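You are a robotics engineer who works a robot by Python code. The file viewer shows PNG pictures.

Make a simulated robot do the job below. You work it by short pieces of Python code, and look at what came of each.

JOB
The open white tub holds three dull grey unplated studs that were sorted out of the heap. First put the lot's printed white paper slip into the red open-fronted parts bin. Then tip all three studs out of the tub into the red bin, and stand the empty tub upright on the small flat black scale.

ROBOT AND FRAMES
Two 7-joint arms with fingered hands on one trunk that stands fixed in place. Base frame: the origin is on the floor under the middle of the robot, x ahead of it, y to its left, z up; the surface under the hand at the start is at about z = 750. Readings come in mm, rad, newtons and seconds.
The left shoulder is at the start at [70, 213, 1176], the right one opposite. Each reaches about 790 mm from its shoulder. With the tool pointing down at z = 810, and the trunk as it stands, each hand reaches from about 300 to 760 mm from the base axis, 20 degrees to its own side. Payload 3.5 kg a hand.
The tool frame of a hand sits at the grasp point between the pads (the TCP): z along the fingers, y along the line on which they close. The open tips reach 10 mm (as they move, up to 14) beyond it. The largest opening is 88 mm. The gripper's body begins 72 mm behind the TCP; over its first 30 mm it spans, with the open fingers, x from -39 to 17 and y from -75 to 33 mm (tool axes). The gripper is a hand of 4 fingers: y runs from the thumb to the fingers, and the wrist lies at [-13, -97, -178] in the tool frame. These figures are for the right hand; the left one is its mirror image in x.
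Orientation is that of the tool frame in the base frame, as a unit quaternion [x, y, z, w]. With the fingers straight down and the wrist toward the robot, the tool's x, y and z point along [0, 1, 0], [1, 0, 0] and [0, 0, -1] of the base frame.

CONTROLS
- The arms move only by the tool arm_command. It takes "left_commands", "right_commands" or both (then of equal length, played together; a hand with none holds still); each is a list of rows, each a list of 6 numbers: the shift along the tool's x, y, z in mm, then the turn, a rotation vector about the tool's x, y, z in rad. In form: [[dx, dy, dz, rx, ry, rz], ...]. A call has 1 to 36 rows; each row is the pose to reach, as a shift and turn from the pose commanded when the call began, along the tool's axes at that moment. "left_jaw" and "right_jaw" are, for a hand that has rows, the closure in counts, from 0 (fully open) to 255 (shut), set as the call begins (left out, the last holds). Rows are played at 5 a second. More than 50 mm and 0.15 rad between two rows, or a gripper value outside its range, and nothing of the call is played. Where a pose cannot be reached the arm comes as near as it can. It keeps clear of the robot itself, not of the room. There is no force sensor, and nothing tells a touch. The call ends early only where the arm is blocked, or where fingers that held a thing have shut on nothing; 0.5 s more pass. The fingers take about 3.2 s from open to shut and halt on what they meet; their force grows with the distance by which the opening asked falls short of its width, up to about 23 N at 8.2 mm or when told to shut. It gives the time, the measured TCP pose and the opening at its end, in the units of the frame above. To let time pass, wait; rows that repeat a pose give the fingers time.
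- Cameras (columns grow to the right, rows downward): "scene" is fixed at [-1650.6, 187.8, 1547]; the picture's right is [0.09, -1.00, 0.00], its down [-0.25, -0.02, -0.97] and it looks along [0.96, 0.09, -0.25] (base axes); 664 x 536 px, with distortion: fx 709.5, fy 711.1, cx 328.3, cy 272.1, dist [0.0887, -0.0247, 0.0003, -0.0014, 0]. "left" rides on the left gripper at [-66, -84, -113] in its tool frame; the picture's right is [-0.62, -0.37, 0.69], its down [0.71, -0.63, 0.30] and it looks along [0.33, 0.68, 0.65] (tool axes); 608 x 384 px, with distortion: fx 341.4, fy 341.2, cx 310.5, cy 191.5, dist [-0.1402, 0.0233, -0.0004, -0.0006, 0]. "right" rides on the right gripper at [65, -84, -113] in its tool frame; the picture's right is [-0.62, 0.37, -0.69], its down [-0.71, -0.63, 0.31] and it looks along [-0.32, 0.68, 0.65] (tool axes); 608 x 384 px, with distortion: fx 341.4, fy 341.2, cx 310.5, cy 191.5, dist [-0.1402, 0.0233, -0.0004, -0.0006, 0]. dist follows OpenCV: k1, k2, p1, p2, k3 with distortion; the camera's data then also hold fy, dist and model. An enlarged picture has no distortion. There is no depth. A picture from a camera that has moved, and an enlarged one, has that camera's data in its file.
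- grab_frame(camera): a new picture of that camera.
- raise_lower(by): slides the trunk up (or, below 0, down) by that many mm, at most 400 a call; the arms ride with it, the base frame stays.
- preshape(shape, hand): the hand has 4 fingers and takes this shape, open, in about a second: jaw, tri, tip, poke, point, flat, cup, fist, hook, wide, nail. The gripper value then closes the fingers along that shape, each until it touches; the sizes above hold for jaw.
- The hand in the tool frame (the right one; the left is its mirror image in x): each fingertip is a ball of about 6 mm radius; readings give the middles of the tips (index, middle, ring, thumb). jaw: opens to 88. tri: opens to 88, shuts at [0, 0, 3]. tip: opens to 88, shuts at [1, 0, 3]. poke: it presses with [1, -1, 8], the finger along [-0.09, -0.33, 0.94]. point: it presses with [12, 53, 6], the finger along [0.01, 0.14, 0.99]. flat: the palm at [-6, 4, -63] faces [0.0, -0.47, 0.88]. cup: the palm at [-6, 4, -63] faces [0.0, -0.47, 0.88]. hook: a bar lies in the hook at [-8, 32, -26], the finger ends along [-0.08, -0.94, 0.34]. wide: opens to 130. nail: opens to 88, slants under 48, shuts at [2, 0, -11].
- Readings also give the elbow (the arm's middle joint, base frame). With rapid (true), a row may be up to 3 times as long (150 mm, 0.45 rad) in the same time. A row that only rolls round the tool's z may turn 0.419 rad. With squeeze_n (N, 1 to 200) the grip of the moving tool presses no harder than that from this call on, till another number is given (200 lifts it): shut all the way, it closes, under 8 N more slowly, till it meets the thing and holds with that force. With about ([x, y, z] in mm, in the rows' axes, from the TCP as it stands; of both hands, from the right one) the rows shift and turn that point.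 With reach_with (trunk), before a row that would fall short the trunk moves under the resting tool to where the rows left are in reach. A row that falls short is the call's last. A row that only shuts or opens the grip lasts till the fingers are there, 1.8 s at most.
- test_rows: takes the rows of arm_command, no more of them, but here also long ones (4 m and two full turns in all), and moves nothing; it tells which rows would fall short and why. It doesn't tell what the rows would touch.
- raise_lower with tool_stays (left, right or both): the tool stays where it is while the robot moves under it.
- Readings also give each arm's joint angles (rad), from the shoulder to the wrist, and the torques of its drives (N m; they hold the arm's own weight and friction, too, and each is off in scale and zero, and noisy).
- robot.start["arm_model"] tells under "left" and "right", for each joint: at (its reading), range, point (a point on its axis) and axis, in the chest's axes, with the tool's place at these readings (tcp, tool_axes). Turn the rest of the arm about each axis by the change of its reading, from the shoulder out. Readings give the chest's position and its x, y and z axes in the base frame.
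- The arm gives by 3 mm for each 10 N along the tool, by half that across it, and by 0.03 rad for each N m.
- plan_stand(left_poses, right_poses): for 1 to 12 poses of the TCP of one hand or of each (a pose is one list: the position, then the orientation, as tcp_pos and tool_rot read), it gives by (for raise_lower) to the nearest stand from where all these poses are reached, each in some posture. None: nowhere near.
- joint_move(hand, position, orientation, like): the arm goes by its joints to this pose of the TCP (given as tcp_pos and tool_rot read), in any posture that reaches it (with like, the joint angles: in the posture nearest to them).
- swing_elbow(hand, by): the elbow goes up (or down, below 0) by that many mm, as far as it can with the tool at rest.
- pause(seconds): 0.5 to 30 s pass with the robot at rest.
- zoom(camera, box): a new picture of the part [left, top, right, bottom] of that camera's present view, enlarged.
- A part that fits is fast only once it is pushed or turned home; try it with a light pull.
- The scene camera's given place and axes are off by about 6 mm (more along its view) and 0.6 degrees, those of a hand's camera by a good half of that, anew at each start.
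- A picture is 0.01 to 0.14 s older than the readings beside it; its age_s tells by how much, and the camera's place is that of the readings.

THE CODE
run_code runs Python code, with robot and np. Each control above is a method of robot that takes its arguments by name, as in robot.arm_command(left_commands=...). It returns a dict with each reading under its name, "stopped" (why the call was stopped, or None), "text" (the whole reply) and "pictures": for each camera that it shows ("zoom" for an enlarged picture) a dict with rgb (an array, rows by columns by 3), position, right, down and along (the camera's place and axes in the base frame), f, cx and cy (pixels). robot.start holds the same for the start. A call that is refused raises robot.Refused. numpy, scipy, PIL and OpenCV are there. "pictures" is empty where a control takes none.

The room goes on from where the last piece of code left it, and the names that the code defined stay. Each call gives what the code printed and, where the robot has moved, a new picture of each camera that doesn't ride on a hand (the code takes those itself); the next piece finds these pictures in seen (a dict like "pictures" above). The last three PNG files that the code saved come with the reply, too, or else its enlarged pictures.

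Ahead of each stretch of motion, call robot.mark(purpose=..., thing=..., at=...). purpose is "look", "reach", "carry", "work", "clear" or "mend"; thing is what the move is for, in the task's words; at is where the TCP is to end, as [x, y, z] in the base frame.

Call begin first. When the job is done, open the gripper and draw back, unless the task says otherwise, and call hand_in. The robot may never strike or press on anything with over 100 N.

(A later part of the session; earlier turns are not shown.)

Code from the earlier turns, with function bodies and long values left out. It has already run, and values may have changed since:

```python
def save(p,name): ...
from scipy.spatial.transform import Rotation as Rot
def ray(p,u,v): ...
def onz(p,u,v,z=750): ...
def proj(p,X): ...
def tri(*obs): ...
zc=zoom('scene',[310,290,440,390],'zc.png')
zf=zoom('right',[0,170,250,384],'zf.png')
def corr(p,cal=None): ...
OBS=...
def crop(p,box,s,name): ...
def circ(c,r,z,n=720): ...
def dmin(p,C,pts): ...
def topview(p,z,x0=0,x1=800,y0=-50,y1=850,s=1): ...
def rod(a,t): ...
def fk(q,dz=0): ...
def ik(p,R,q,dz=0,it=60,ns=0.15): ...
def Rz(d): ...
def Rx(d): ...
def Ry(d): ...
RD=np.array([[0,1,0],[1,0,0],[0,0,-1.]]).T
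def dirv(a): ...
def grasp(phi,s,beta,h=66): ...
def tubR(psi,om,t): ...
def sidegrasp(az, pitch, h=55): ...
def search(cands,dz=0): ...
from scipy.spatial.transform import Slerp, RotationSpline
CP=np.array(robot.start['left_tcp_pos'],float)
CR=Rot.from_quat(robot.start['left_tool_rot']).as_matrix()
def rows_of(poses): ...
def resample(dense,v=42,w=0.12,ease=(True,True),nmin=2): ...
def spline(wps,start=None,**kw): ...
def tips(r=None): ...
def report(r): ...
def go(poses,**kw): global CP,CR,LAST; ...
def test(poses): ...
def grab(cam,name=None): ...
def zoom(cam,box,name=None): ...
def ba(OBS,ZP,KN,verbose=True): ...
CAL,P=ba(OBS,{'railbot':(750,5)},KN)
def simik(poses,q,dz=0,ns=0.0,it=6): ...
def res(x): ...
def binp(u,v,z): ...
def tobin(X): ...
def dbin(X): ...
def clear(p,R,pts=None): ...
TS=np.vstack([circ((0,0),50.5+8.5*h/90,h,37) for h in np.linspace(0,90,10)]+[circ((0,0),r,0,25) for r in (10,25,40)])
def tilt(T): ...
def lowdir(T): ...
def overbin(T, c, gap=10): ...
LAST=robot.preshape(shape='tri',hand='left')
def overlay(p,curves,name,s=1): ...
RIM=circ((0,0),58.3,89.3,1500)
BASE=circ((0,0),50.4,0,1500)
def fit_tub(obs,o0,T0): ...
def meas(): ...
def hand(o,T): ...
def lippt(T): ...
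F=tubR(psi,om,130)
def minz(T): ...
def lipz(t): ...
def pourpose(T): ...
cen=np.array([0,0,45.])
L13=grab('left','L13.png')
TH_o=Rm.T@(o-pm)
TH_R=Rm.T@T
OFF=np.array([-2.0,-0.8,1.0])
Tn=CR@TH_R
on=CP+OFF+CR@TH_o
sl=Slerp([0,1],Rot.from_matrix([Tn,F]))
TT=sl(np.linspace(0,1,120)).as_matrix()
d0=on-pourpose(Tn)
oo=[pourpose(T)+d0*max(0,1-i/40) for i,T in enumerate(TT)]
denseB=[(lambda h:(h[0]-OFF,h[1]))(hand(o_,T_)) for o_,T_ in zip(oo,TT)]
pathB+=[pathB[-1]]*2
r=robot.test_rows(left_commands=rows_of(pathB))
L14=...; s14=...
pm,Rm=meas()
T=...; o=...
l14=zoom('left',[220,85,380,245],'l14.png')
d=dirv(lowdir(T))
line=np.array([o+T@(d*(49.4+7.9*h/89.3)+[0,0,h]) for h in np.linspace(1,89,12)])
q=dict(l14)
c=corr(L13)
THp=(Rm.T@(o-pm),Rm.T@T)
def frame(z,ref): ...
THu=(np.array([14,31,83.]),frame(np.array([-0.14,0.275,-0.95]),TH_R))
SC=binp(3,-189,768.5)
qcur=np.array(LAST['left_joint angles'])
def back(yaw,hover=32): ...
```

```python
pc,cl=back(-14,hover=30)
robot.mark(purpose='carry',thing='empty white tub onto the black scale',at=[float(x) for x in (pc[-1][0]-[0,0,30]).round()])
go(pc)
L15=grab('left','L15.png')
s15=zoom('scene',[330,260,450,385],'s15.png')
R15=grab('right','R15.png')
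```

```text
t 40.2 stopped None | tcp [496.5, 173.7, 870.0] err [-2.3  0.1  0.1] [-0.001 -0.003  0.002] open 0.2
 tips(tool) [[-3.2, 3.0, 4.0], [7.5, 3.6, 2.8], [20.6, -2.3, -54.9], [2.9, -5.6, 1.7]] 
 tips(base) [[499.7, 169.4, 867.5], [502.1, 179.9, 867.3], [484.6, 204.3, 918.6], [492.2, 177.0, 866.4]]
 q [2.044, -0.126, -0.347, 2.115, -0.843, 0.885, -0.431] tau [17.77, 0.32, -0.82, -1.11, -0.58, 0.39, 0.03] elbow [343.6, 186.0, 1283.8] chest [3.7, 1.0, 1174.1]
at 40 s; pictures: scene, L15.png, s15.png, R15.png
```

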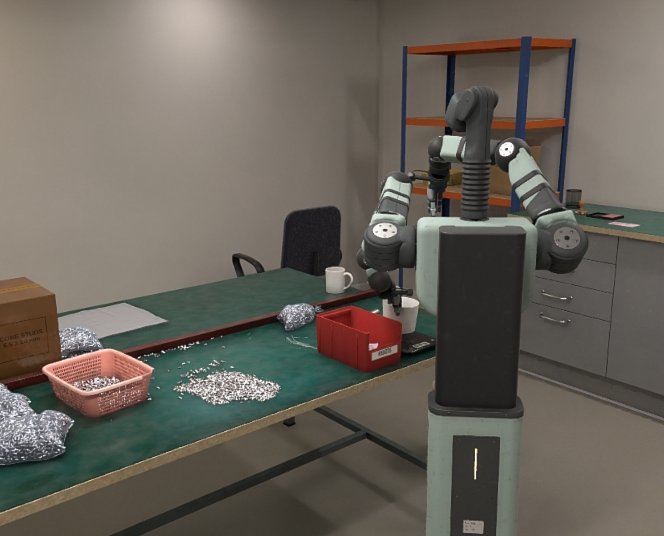

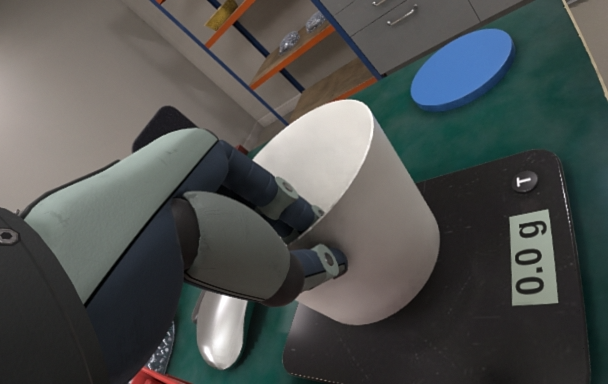

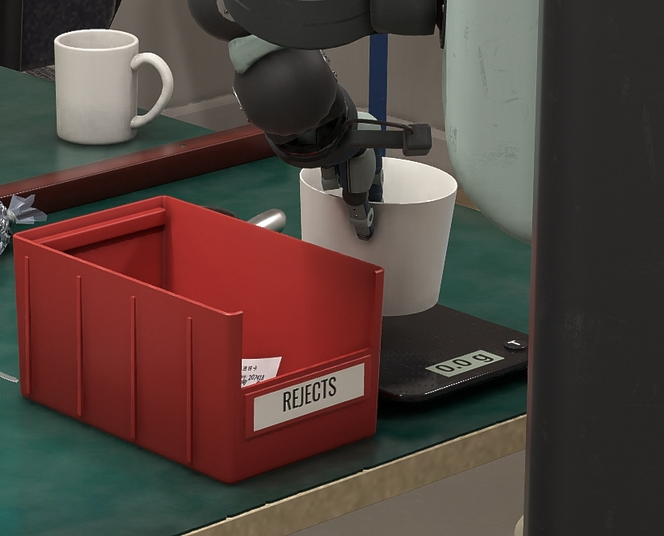

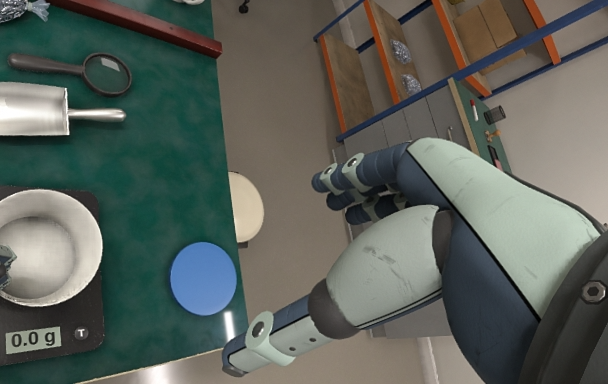

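```python
pm,Rm=meas()
o,T=fit_tub([(s15,'rim',[(300,174),(457,184),(420,202),(385,202),(330,194),(420,163),(390,158)]),(s15,'base',[(400,316),(425,311),(438,301)]),
 (L15,'rim',[(350,99),(373,122),(305,115),(265,146),(358,170),(330,207)]),(L15,'base',[(440,242),(427,280),(397,311),(358,324)]),
 (R15,'rim',[(38,189),(102,245),(85,207),(85,287),(37,307),(2,201)])],pm+Rm@THu[0],Rm@THu[1])
print(o,tobin(o),T[:,2],tilt(T),Rm.T@(o-pm),(Rm.T@T)[:,2],'tcp in tub',T.T@(pm-o))
for n,a in (('T',(524,182)),('dTL',(512,305)),('dTR',(510,216)),('dBR',(549,209)),('dBL',(558,303))):
    print(n,tri((corr(L15),*a),*[(corr(p),u,v) for p,u,v in OBS[n]]))
r15=zoom('right',[0,175,130,320],'r15.png')
overlay(L15,[o+RIM[::20]@T.T,o+BASE[::20]@T.T],'L15o.png',2)
```

```text
res [ 1.4 -0.8 -0.3 -1.2 -0.4  0.7  0.7  0.9  0.6 -0.3  0.6  1.6 -0.7  0.1
  1.  -0.3  1.4  0.5  0.1 -0.9  2.1 -0.2  1.2 -0.8 -0.5  0.9]
[550.187 172.096 798.418] [[   7.775 -185.401  798.418]] [-0.001 -0.05   0.999] 2.8911161243688106 [18.908 31.218 81.712] [-0.19   0.285 -0.94 ] tcp in tub [-53.304  -7.789  71.463]
T (array([522.063,  65.678, 770.152]), [0.9, 0.5, 0.6])
dTL (array([470.86 , 133.165, 768.372]), [0.9, 0.8, 0.1])
dTR (array([512.717,  89.923, 768.447]), [0.4, 1.3, 1.0])
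dBR (array([495.681,  74.202, 768.513]), [1.1, 0.6, 0.7])
dBL (array([454.129, 117.464, 767.287]), [1.9, 0.9, 2.8])
at 40 s; pictures: r15.png, L15o.png
```

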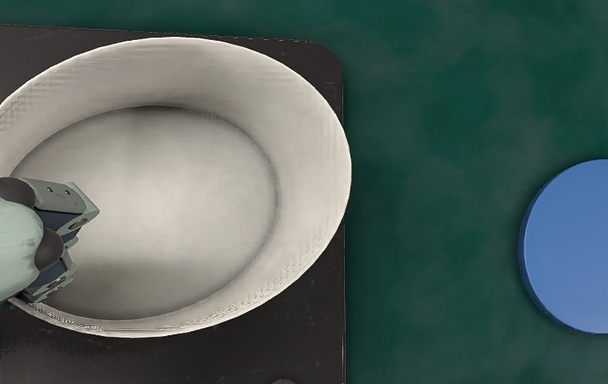

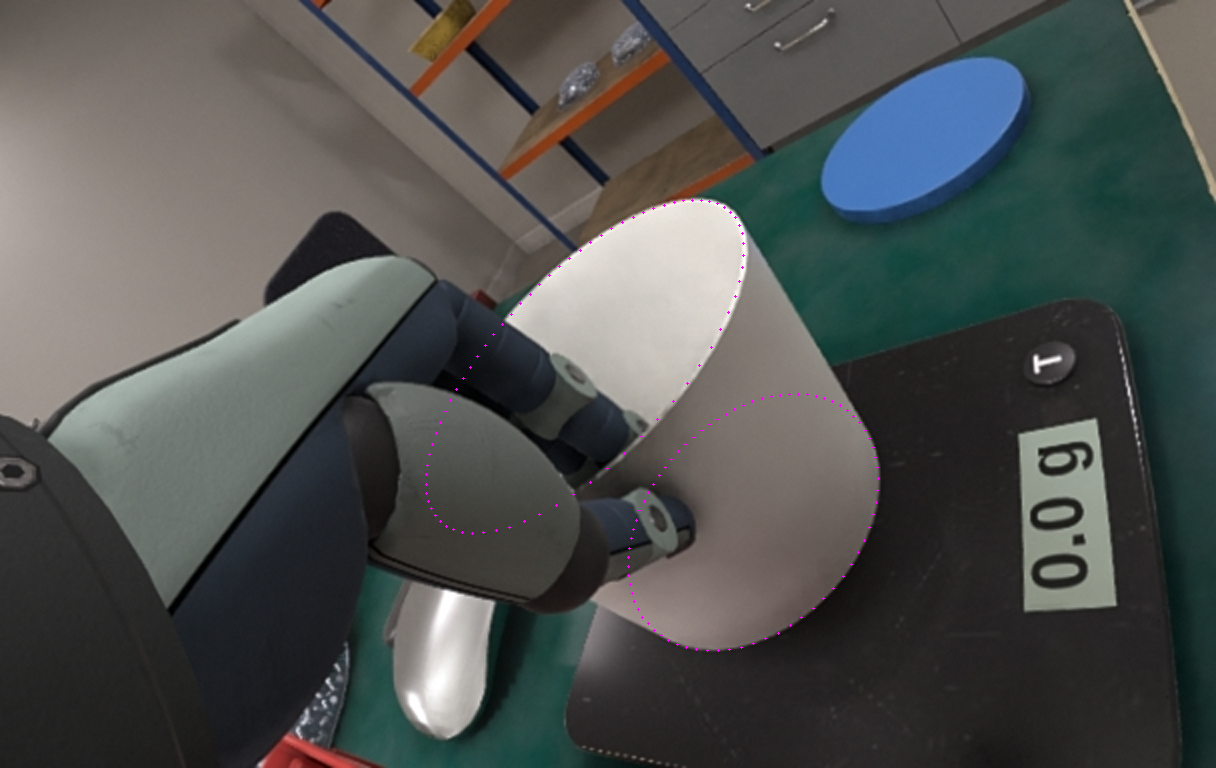

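```python
a=np.cross(T[:,2],[0,0,1.]); dR=Rot.from_rotvec(a).as_matrix()
tgt=binp(4,-188,767.7)
pnew=tgt+dR@(pm-o)
print(pnew-pm,clear(pnew,dR@Rm))
go(spline([(CP+pnew-pm,dR@CR)],v=9))
L16=grab('left','L16.png')
s16=zoom('scene',[360,280,440,370],'s16.png')
```

```text
[ -0.722  -0.906 -30.837] (np.float64(21.13063836197806), np.float64(253.9036677000235))
t 41.7 stopped None | tcp [497.3, 171.9, 840.6] err [-0.8 -0.8  1.6] [ 0.002 -0.002  0.   ] open 0.2
 tips(tool) [[-3.2, 3.0, 4.0], [9.0, 3.5, 2.7], [20.6, -2.3, -54.9], [2.6, -6.3, 1.2]] 
 tips(base) [[500.5, 167.5, 838.3], [503.0, 179.5, 837.4], [485.6, 204.8, 887.7], [492.1, 175.0, 837.2]]
 q [1.92, -0.073, -0.342, 2.03, -0.918, 0.911, -0.49] tau [17.13, 0.15, -0.91, -0.15, -0.51, 0.17, -0.07] elbow [356.0, 200.3, 1250.4] chest [3.5, 1.1, 1174.1]
at 42 s; pictures: scene, L16.png, s16.png
```

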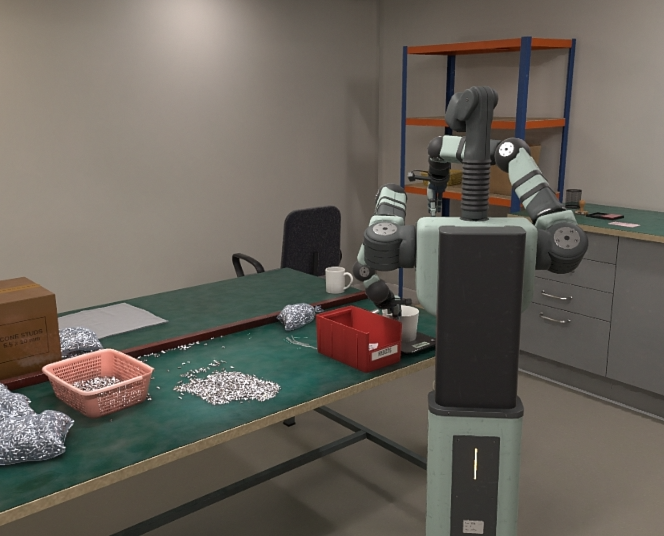

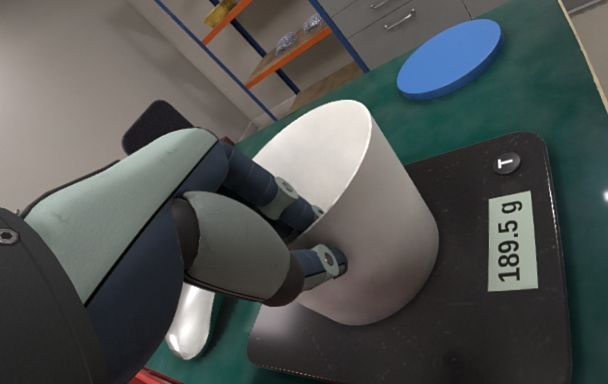

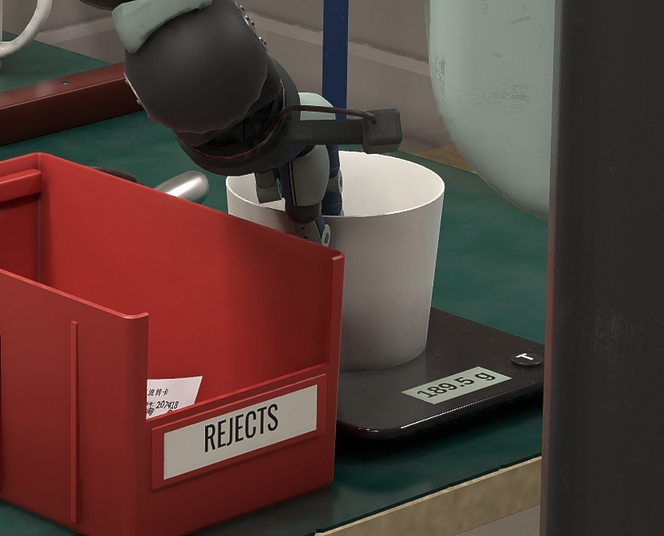

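```python
RE=Rz(-10)@RD
pE=np.array([322,305,1120.])-RE@[-66,-84,-113]
robot.mark(purpose='clear',thing='empty white tub on the scale',at=[float(x) for x in pE.round()])
go([(CP,CR)],left_jaw=150)
path=spline([(CP+[0,0,50],CR),(CP+[-12,30,115],CR),(pE,RE)],v=34)
print(pE,len(path),[p.round().tolist() for p,R in path],np.array([clear(p,R_) for p,R_ in path]).min(0))
r=robot.test_rows(left_commands=rows_of(path)); print(r['text'])
L17=grab('left','L17.png')
if r['text'].startswith('every row') and LAST['left_opening']>25:
    go(path,left_jaw=110)
    L18=grab('left','L18.png')
    s18=zoom('scene',[300,270,450,385],'s18.png')
```

```text
t 43.2 stopped None | tcp [497.0, 172.2, 840.2] err [-1.1 -0.5  1.2] [ 0.002 -0.002  0.003] open 35.9
 tips(tool) [[-7.3, 24.2, 4.2], [7.4, 24.0, 3.6], [21.0, -5.6, -46.5], [1.2, -25.0, 2.3]] 
 tips(base) [[519.6, 160.9, 844.5], [522.1, 175.3, 842.2], [484.2, 204.0, 878.4], [474.1, 176.2, 830.7]]
 q [1.918, -0.073, -0.342, 2.03, -0.916, 0.913, -0.49] tau [18.45, -0.09, -0.87, -0.7, -0.67, 0.3, 0.08] elbow [356.0, 200.3, 1250.4] chest [3.6, 1.0, 1174.1]
[ 416.185  355.411 1007.   ] 11 [[498.0, 173.0, 851.0], [498.0, 173.0, 874.0], [497.0, 176.0, 907.0], [492.0, 189.0, 937.0], [483.0, 211.0, 961.0], [471.0, 237.0, 978.0], [459.0, 265.0, 991.0], [445.0, 294.0, 1000.0], [431.0, 324.0, 1005.0], [421.0, 345.0, 1007.0], [416.0, 355.0, 1007.0]] [ 26.148 183.06 ]
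every row is in reach
left fingertips at the last pose, as now bent (base frame): [[437.0, 343.0, 1005.0], [439.0, 357.0, 1006.0], [412.0, 376.0, 1056.0], [390.0, 360.0, 1007.0]]
t 45.9 stopped None | tcp [413.5, 355.3, 1009.1] err [-2.7 -0.1  2.1] [-0.003 -0.003  0.003] open 52.1
 tips(tool) [[-7.8, 30.6, 3.6], [7.2, 31.0, 2.5], [21.0, -5.6, -46.5], [1.1, -31.5, 3.5]] 
 tips(base) [[442.3, 342.4, 1005.6], [445.3, 357.1, 1006.7], [411.4, 377.1, 1055.5], [382.7, 361.7, 1005.5]]
 q [2.529, 0.003, -0.949, 2.251, -0.979, 0.058, -0.689] tau [12.77, -5.51, -1.33, -4.01, -0.56, 0.3, 0.12] elbow [253.5, 237.7, 1407.6] chest [3.1, 2.5, 1176.4]
at 46 s; pictures: scene, L17.png, L18.png, s18.png
```

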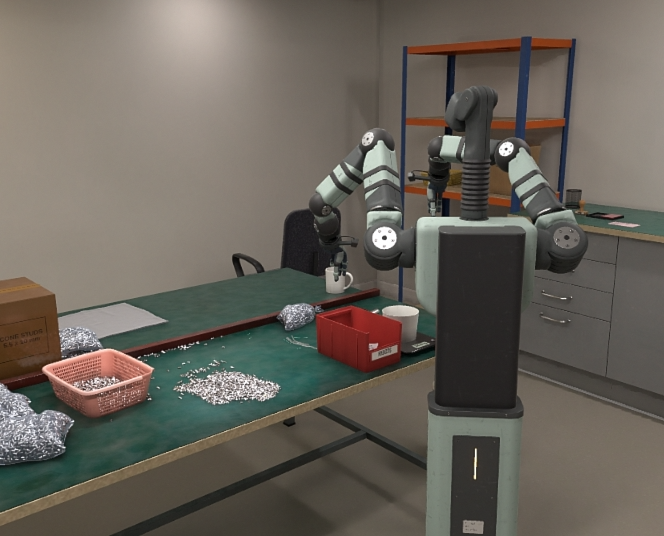

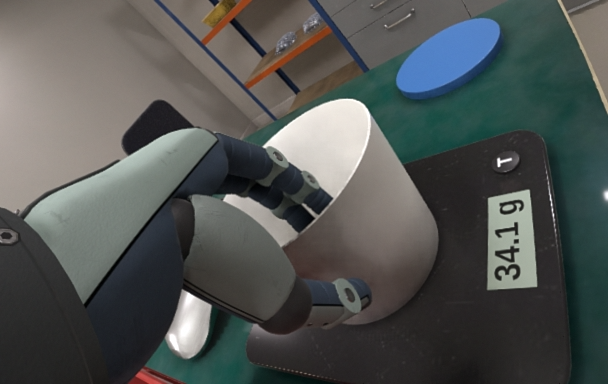

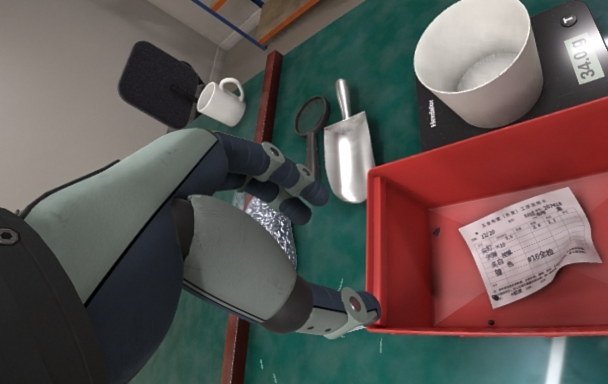

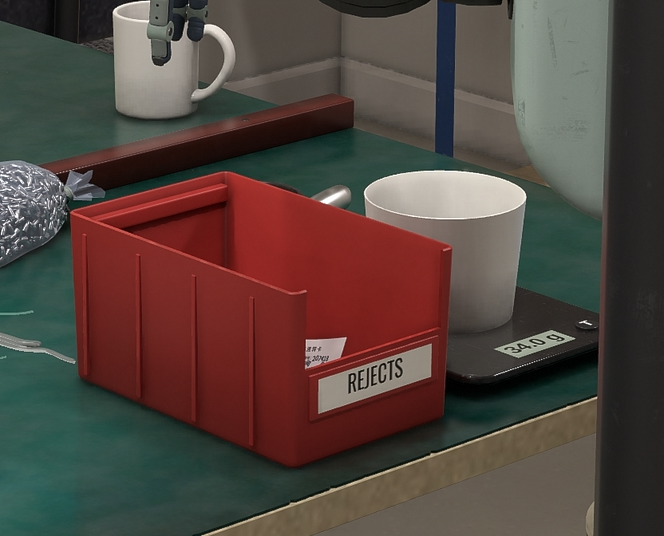

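```python
l18a=zoom('left',[415,175,608,340],'l18a.png')
l18b=zoom('left',[460,270,560,338],'l18b.png')
r18=zoom('right',[0,175,130,320],'r18.png')
```

```text
at 46 s; pictures: l18a.png, l18b.png, r18.png
```

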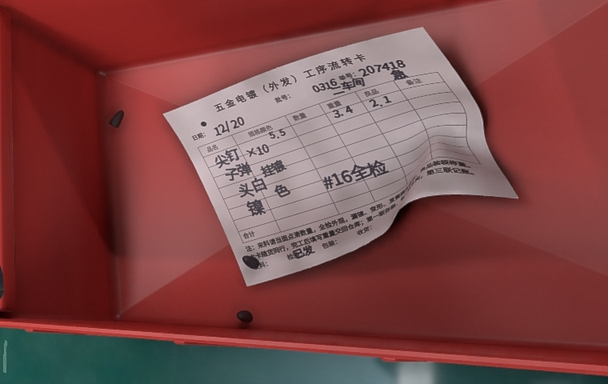

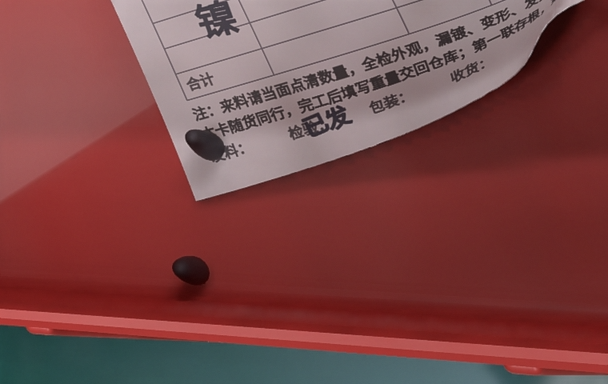

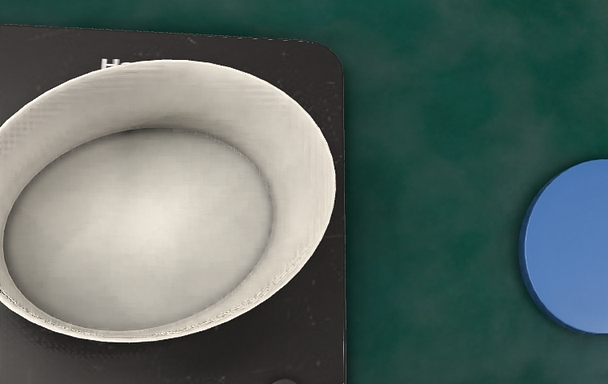

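Request:
hand_in()

```text
Handed in.
```

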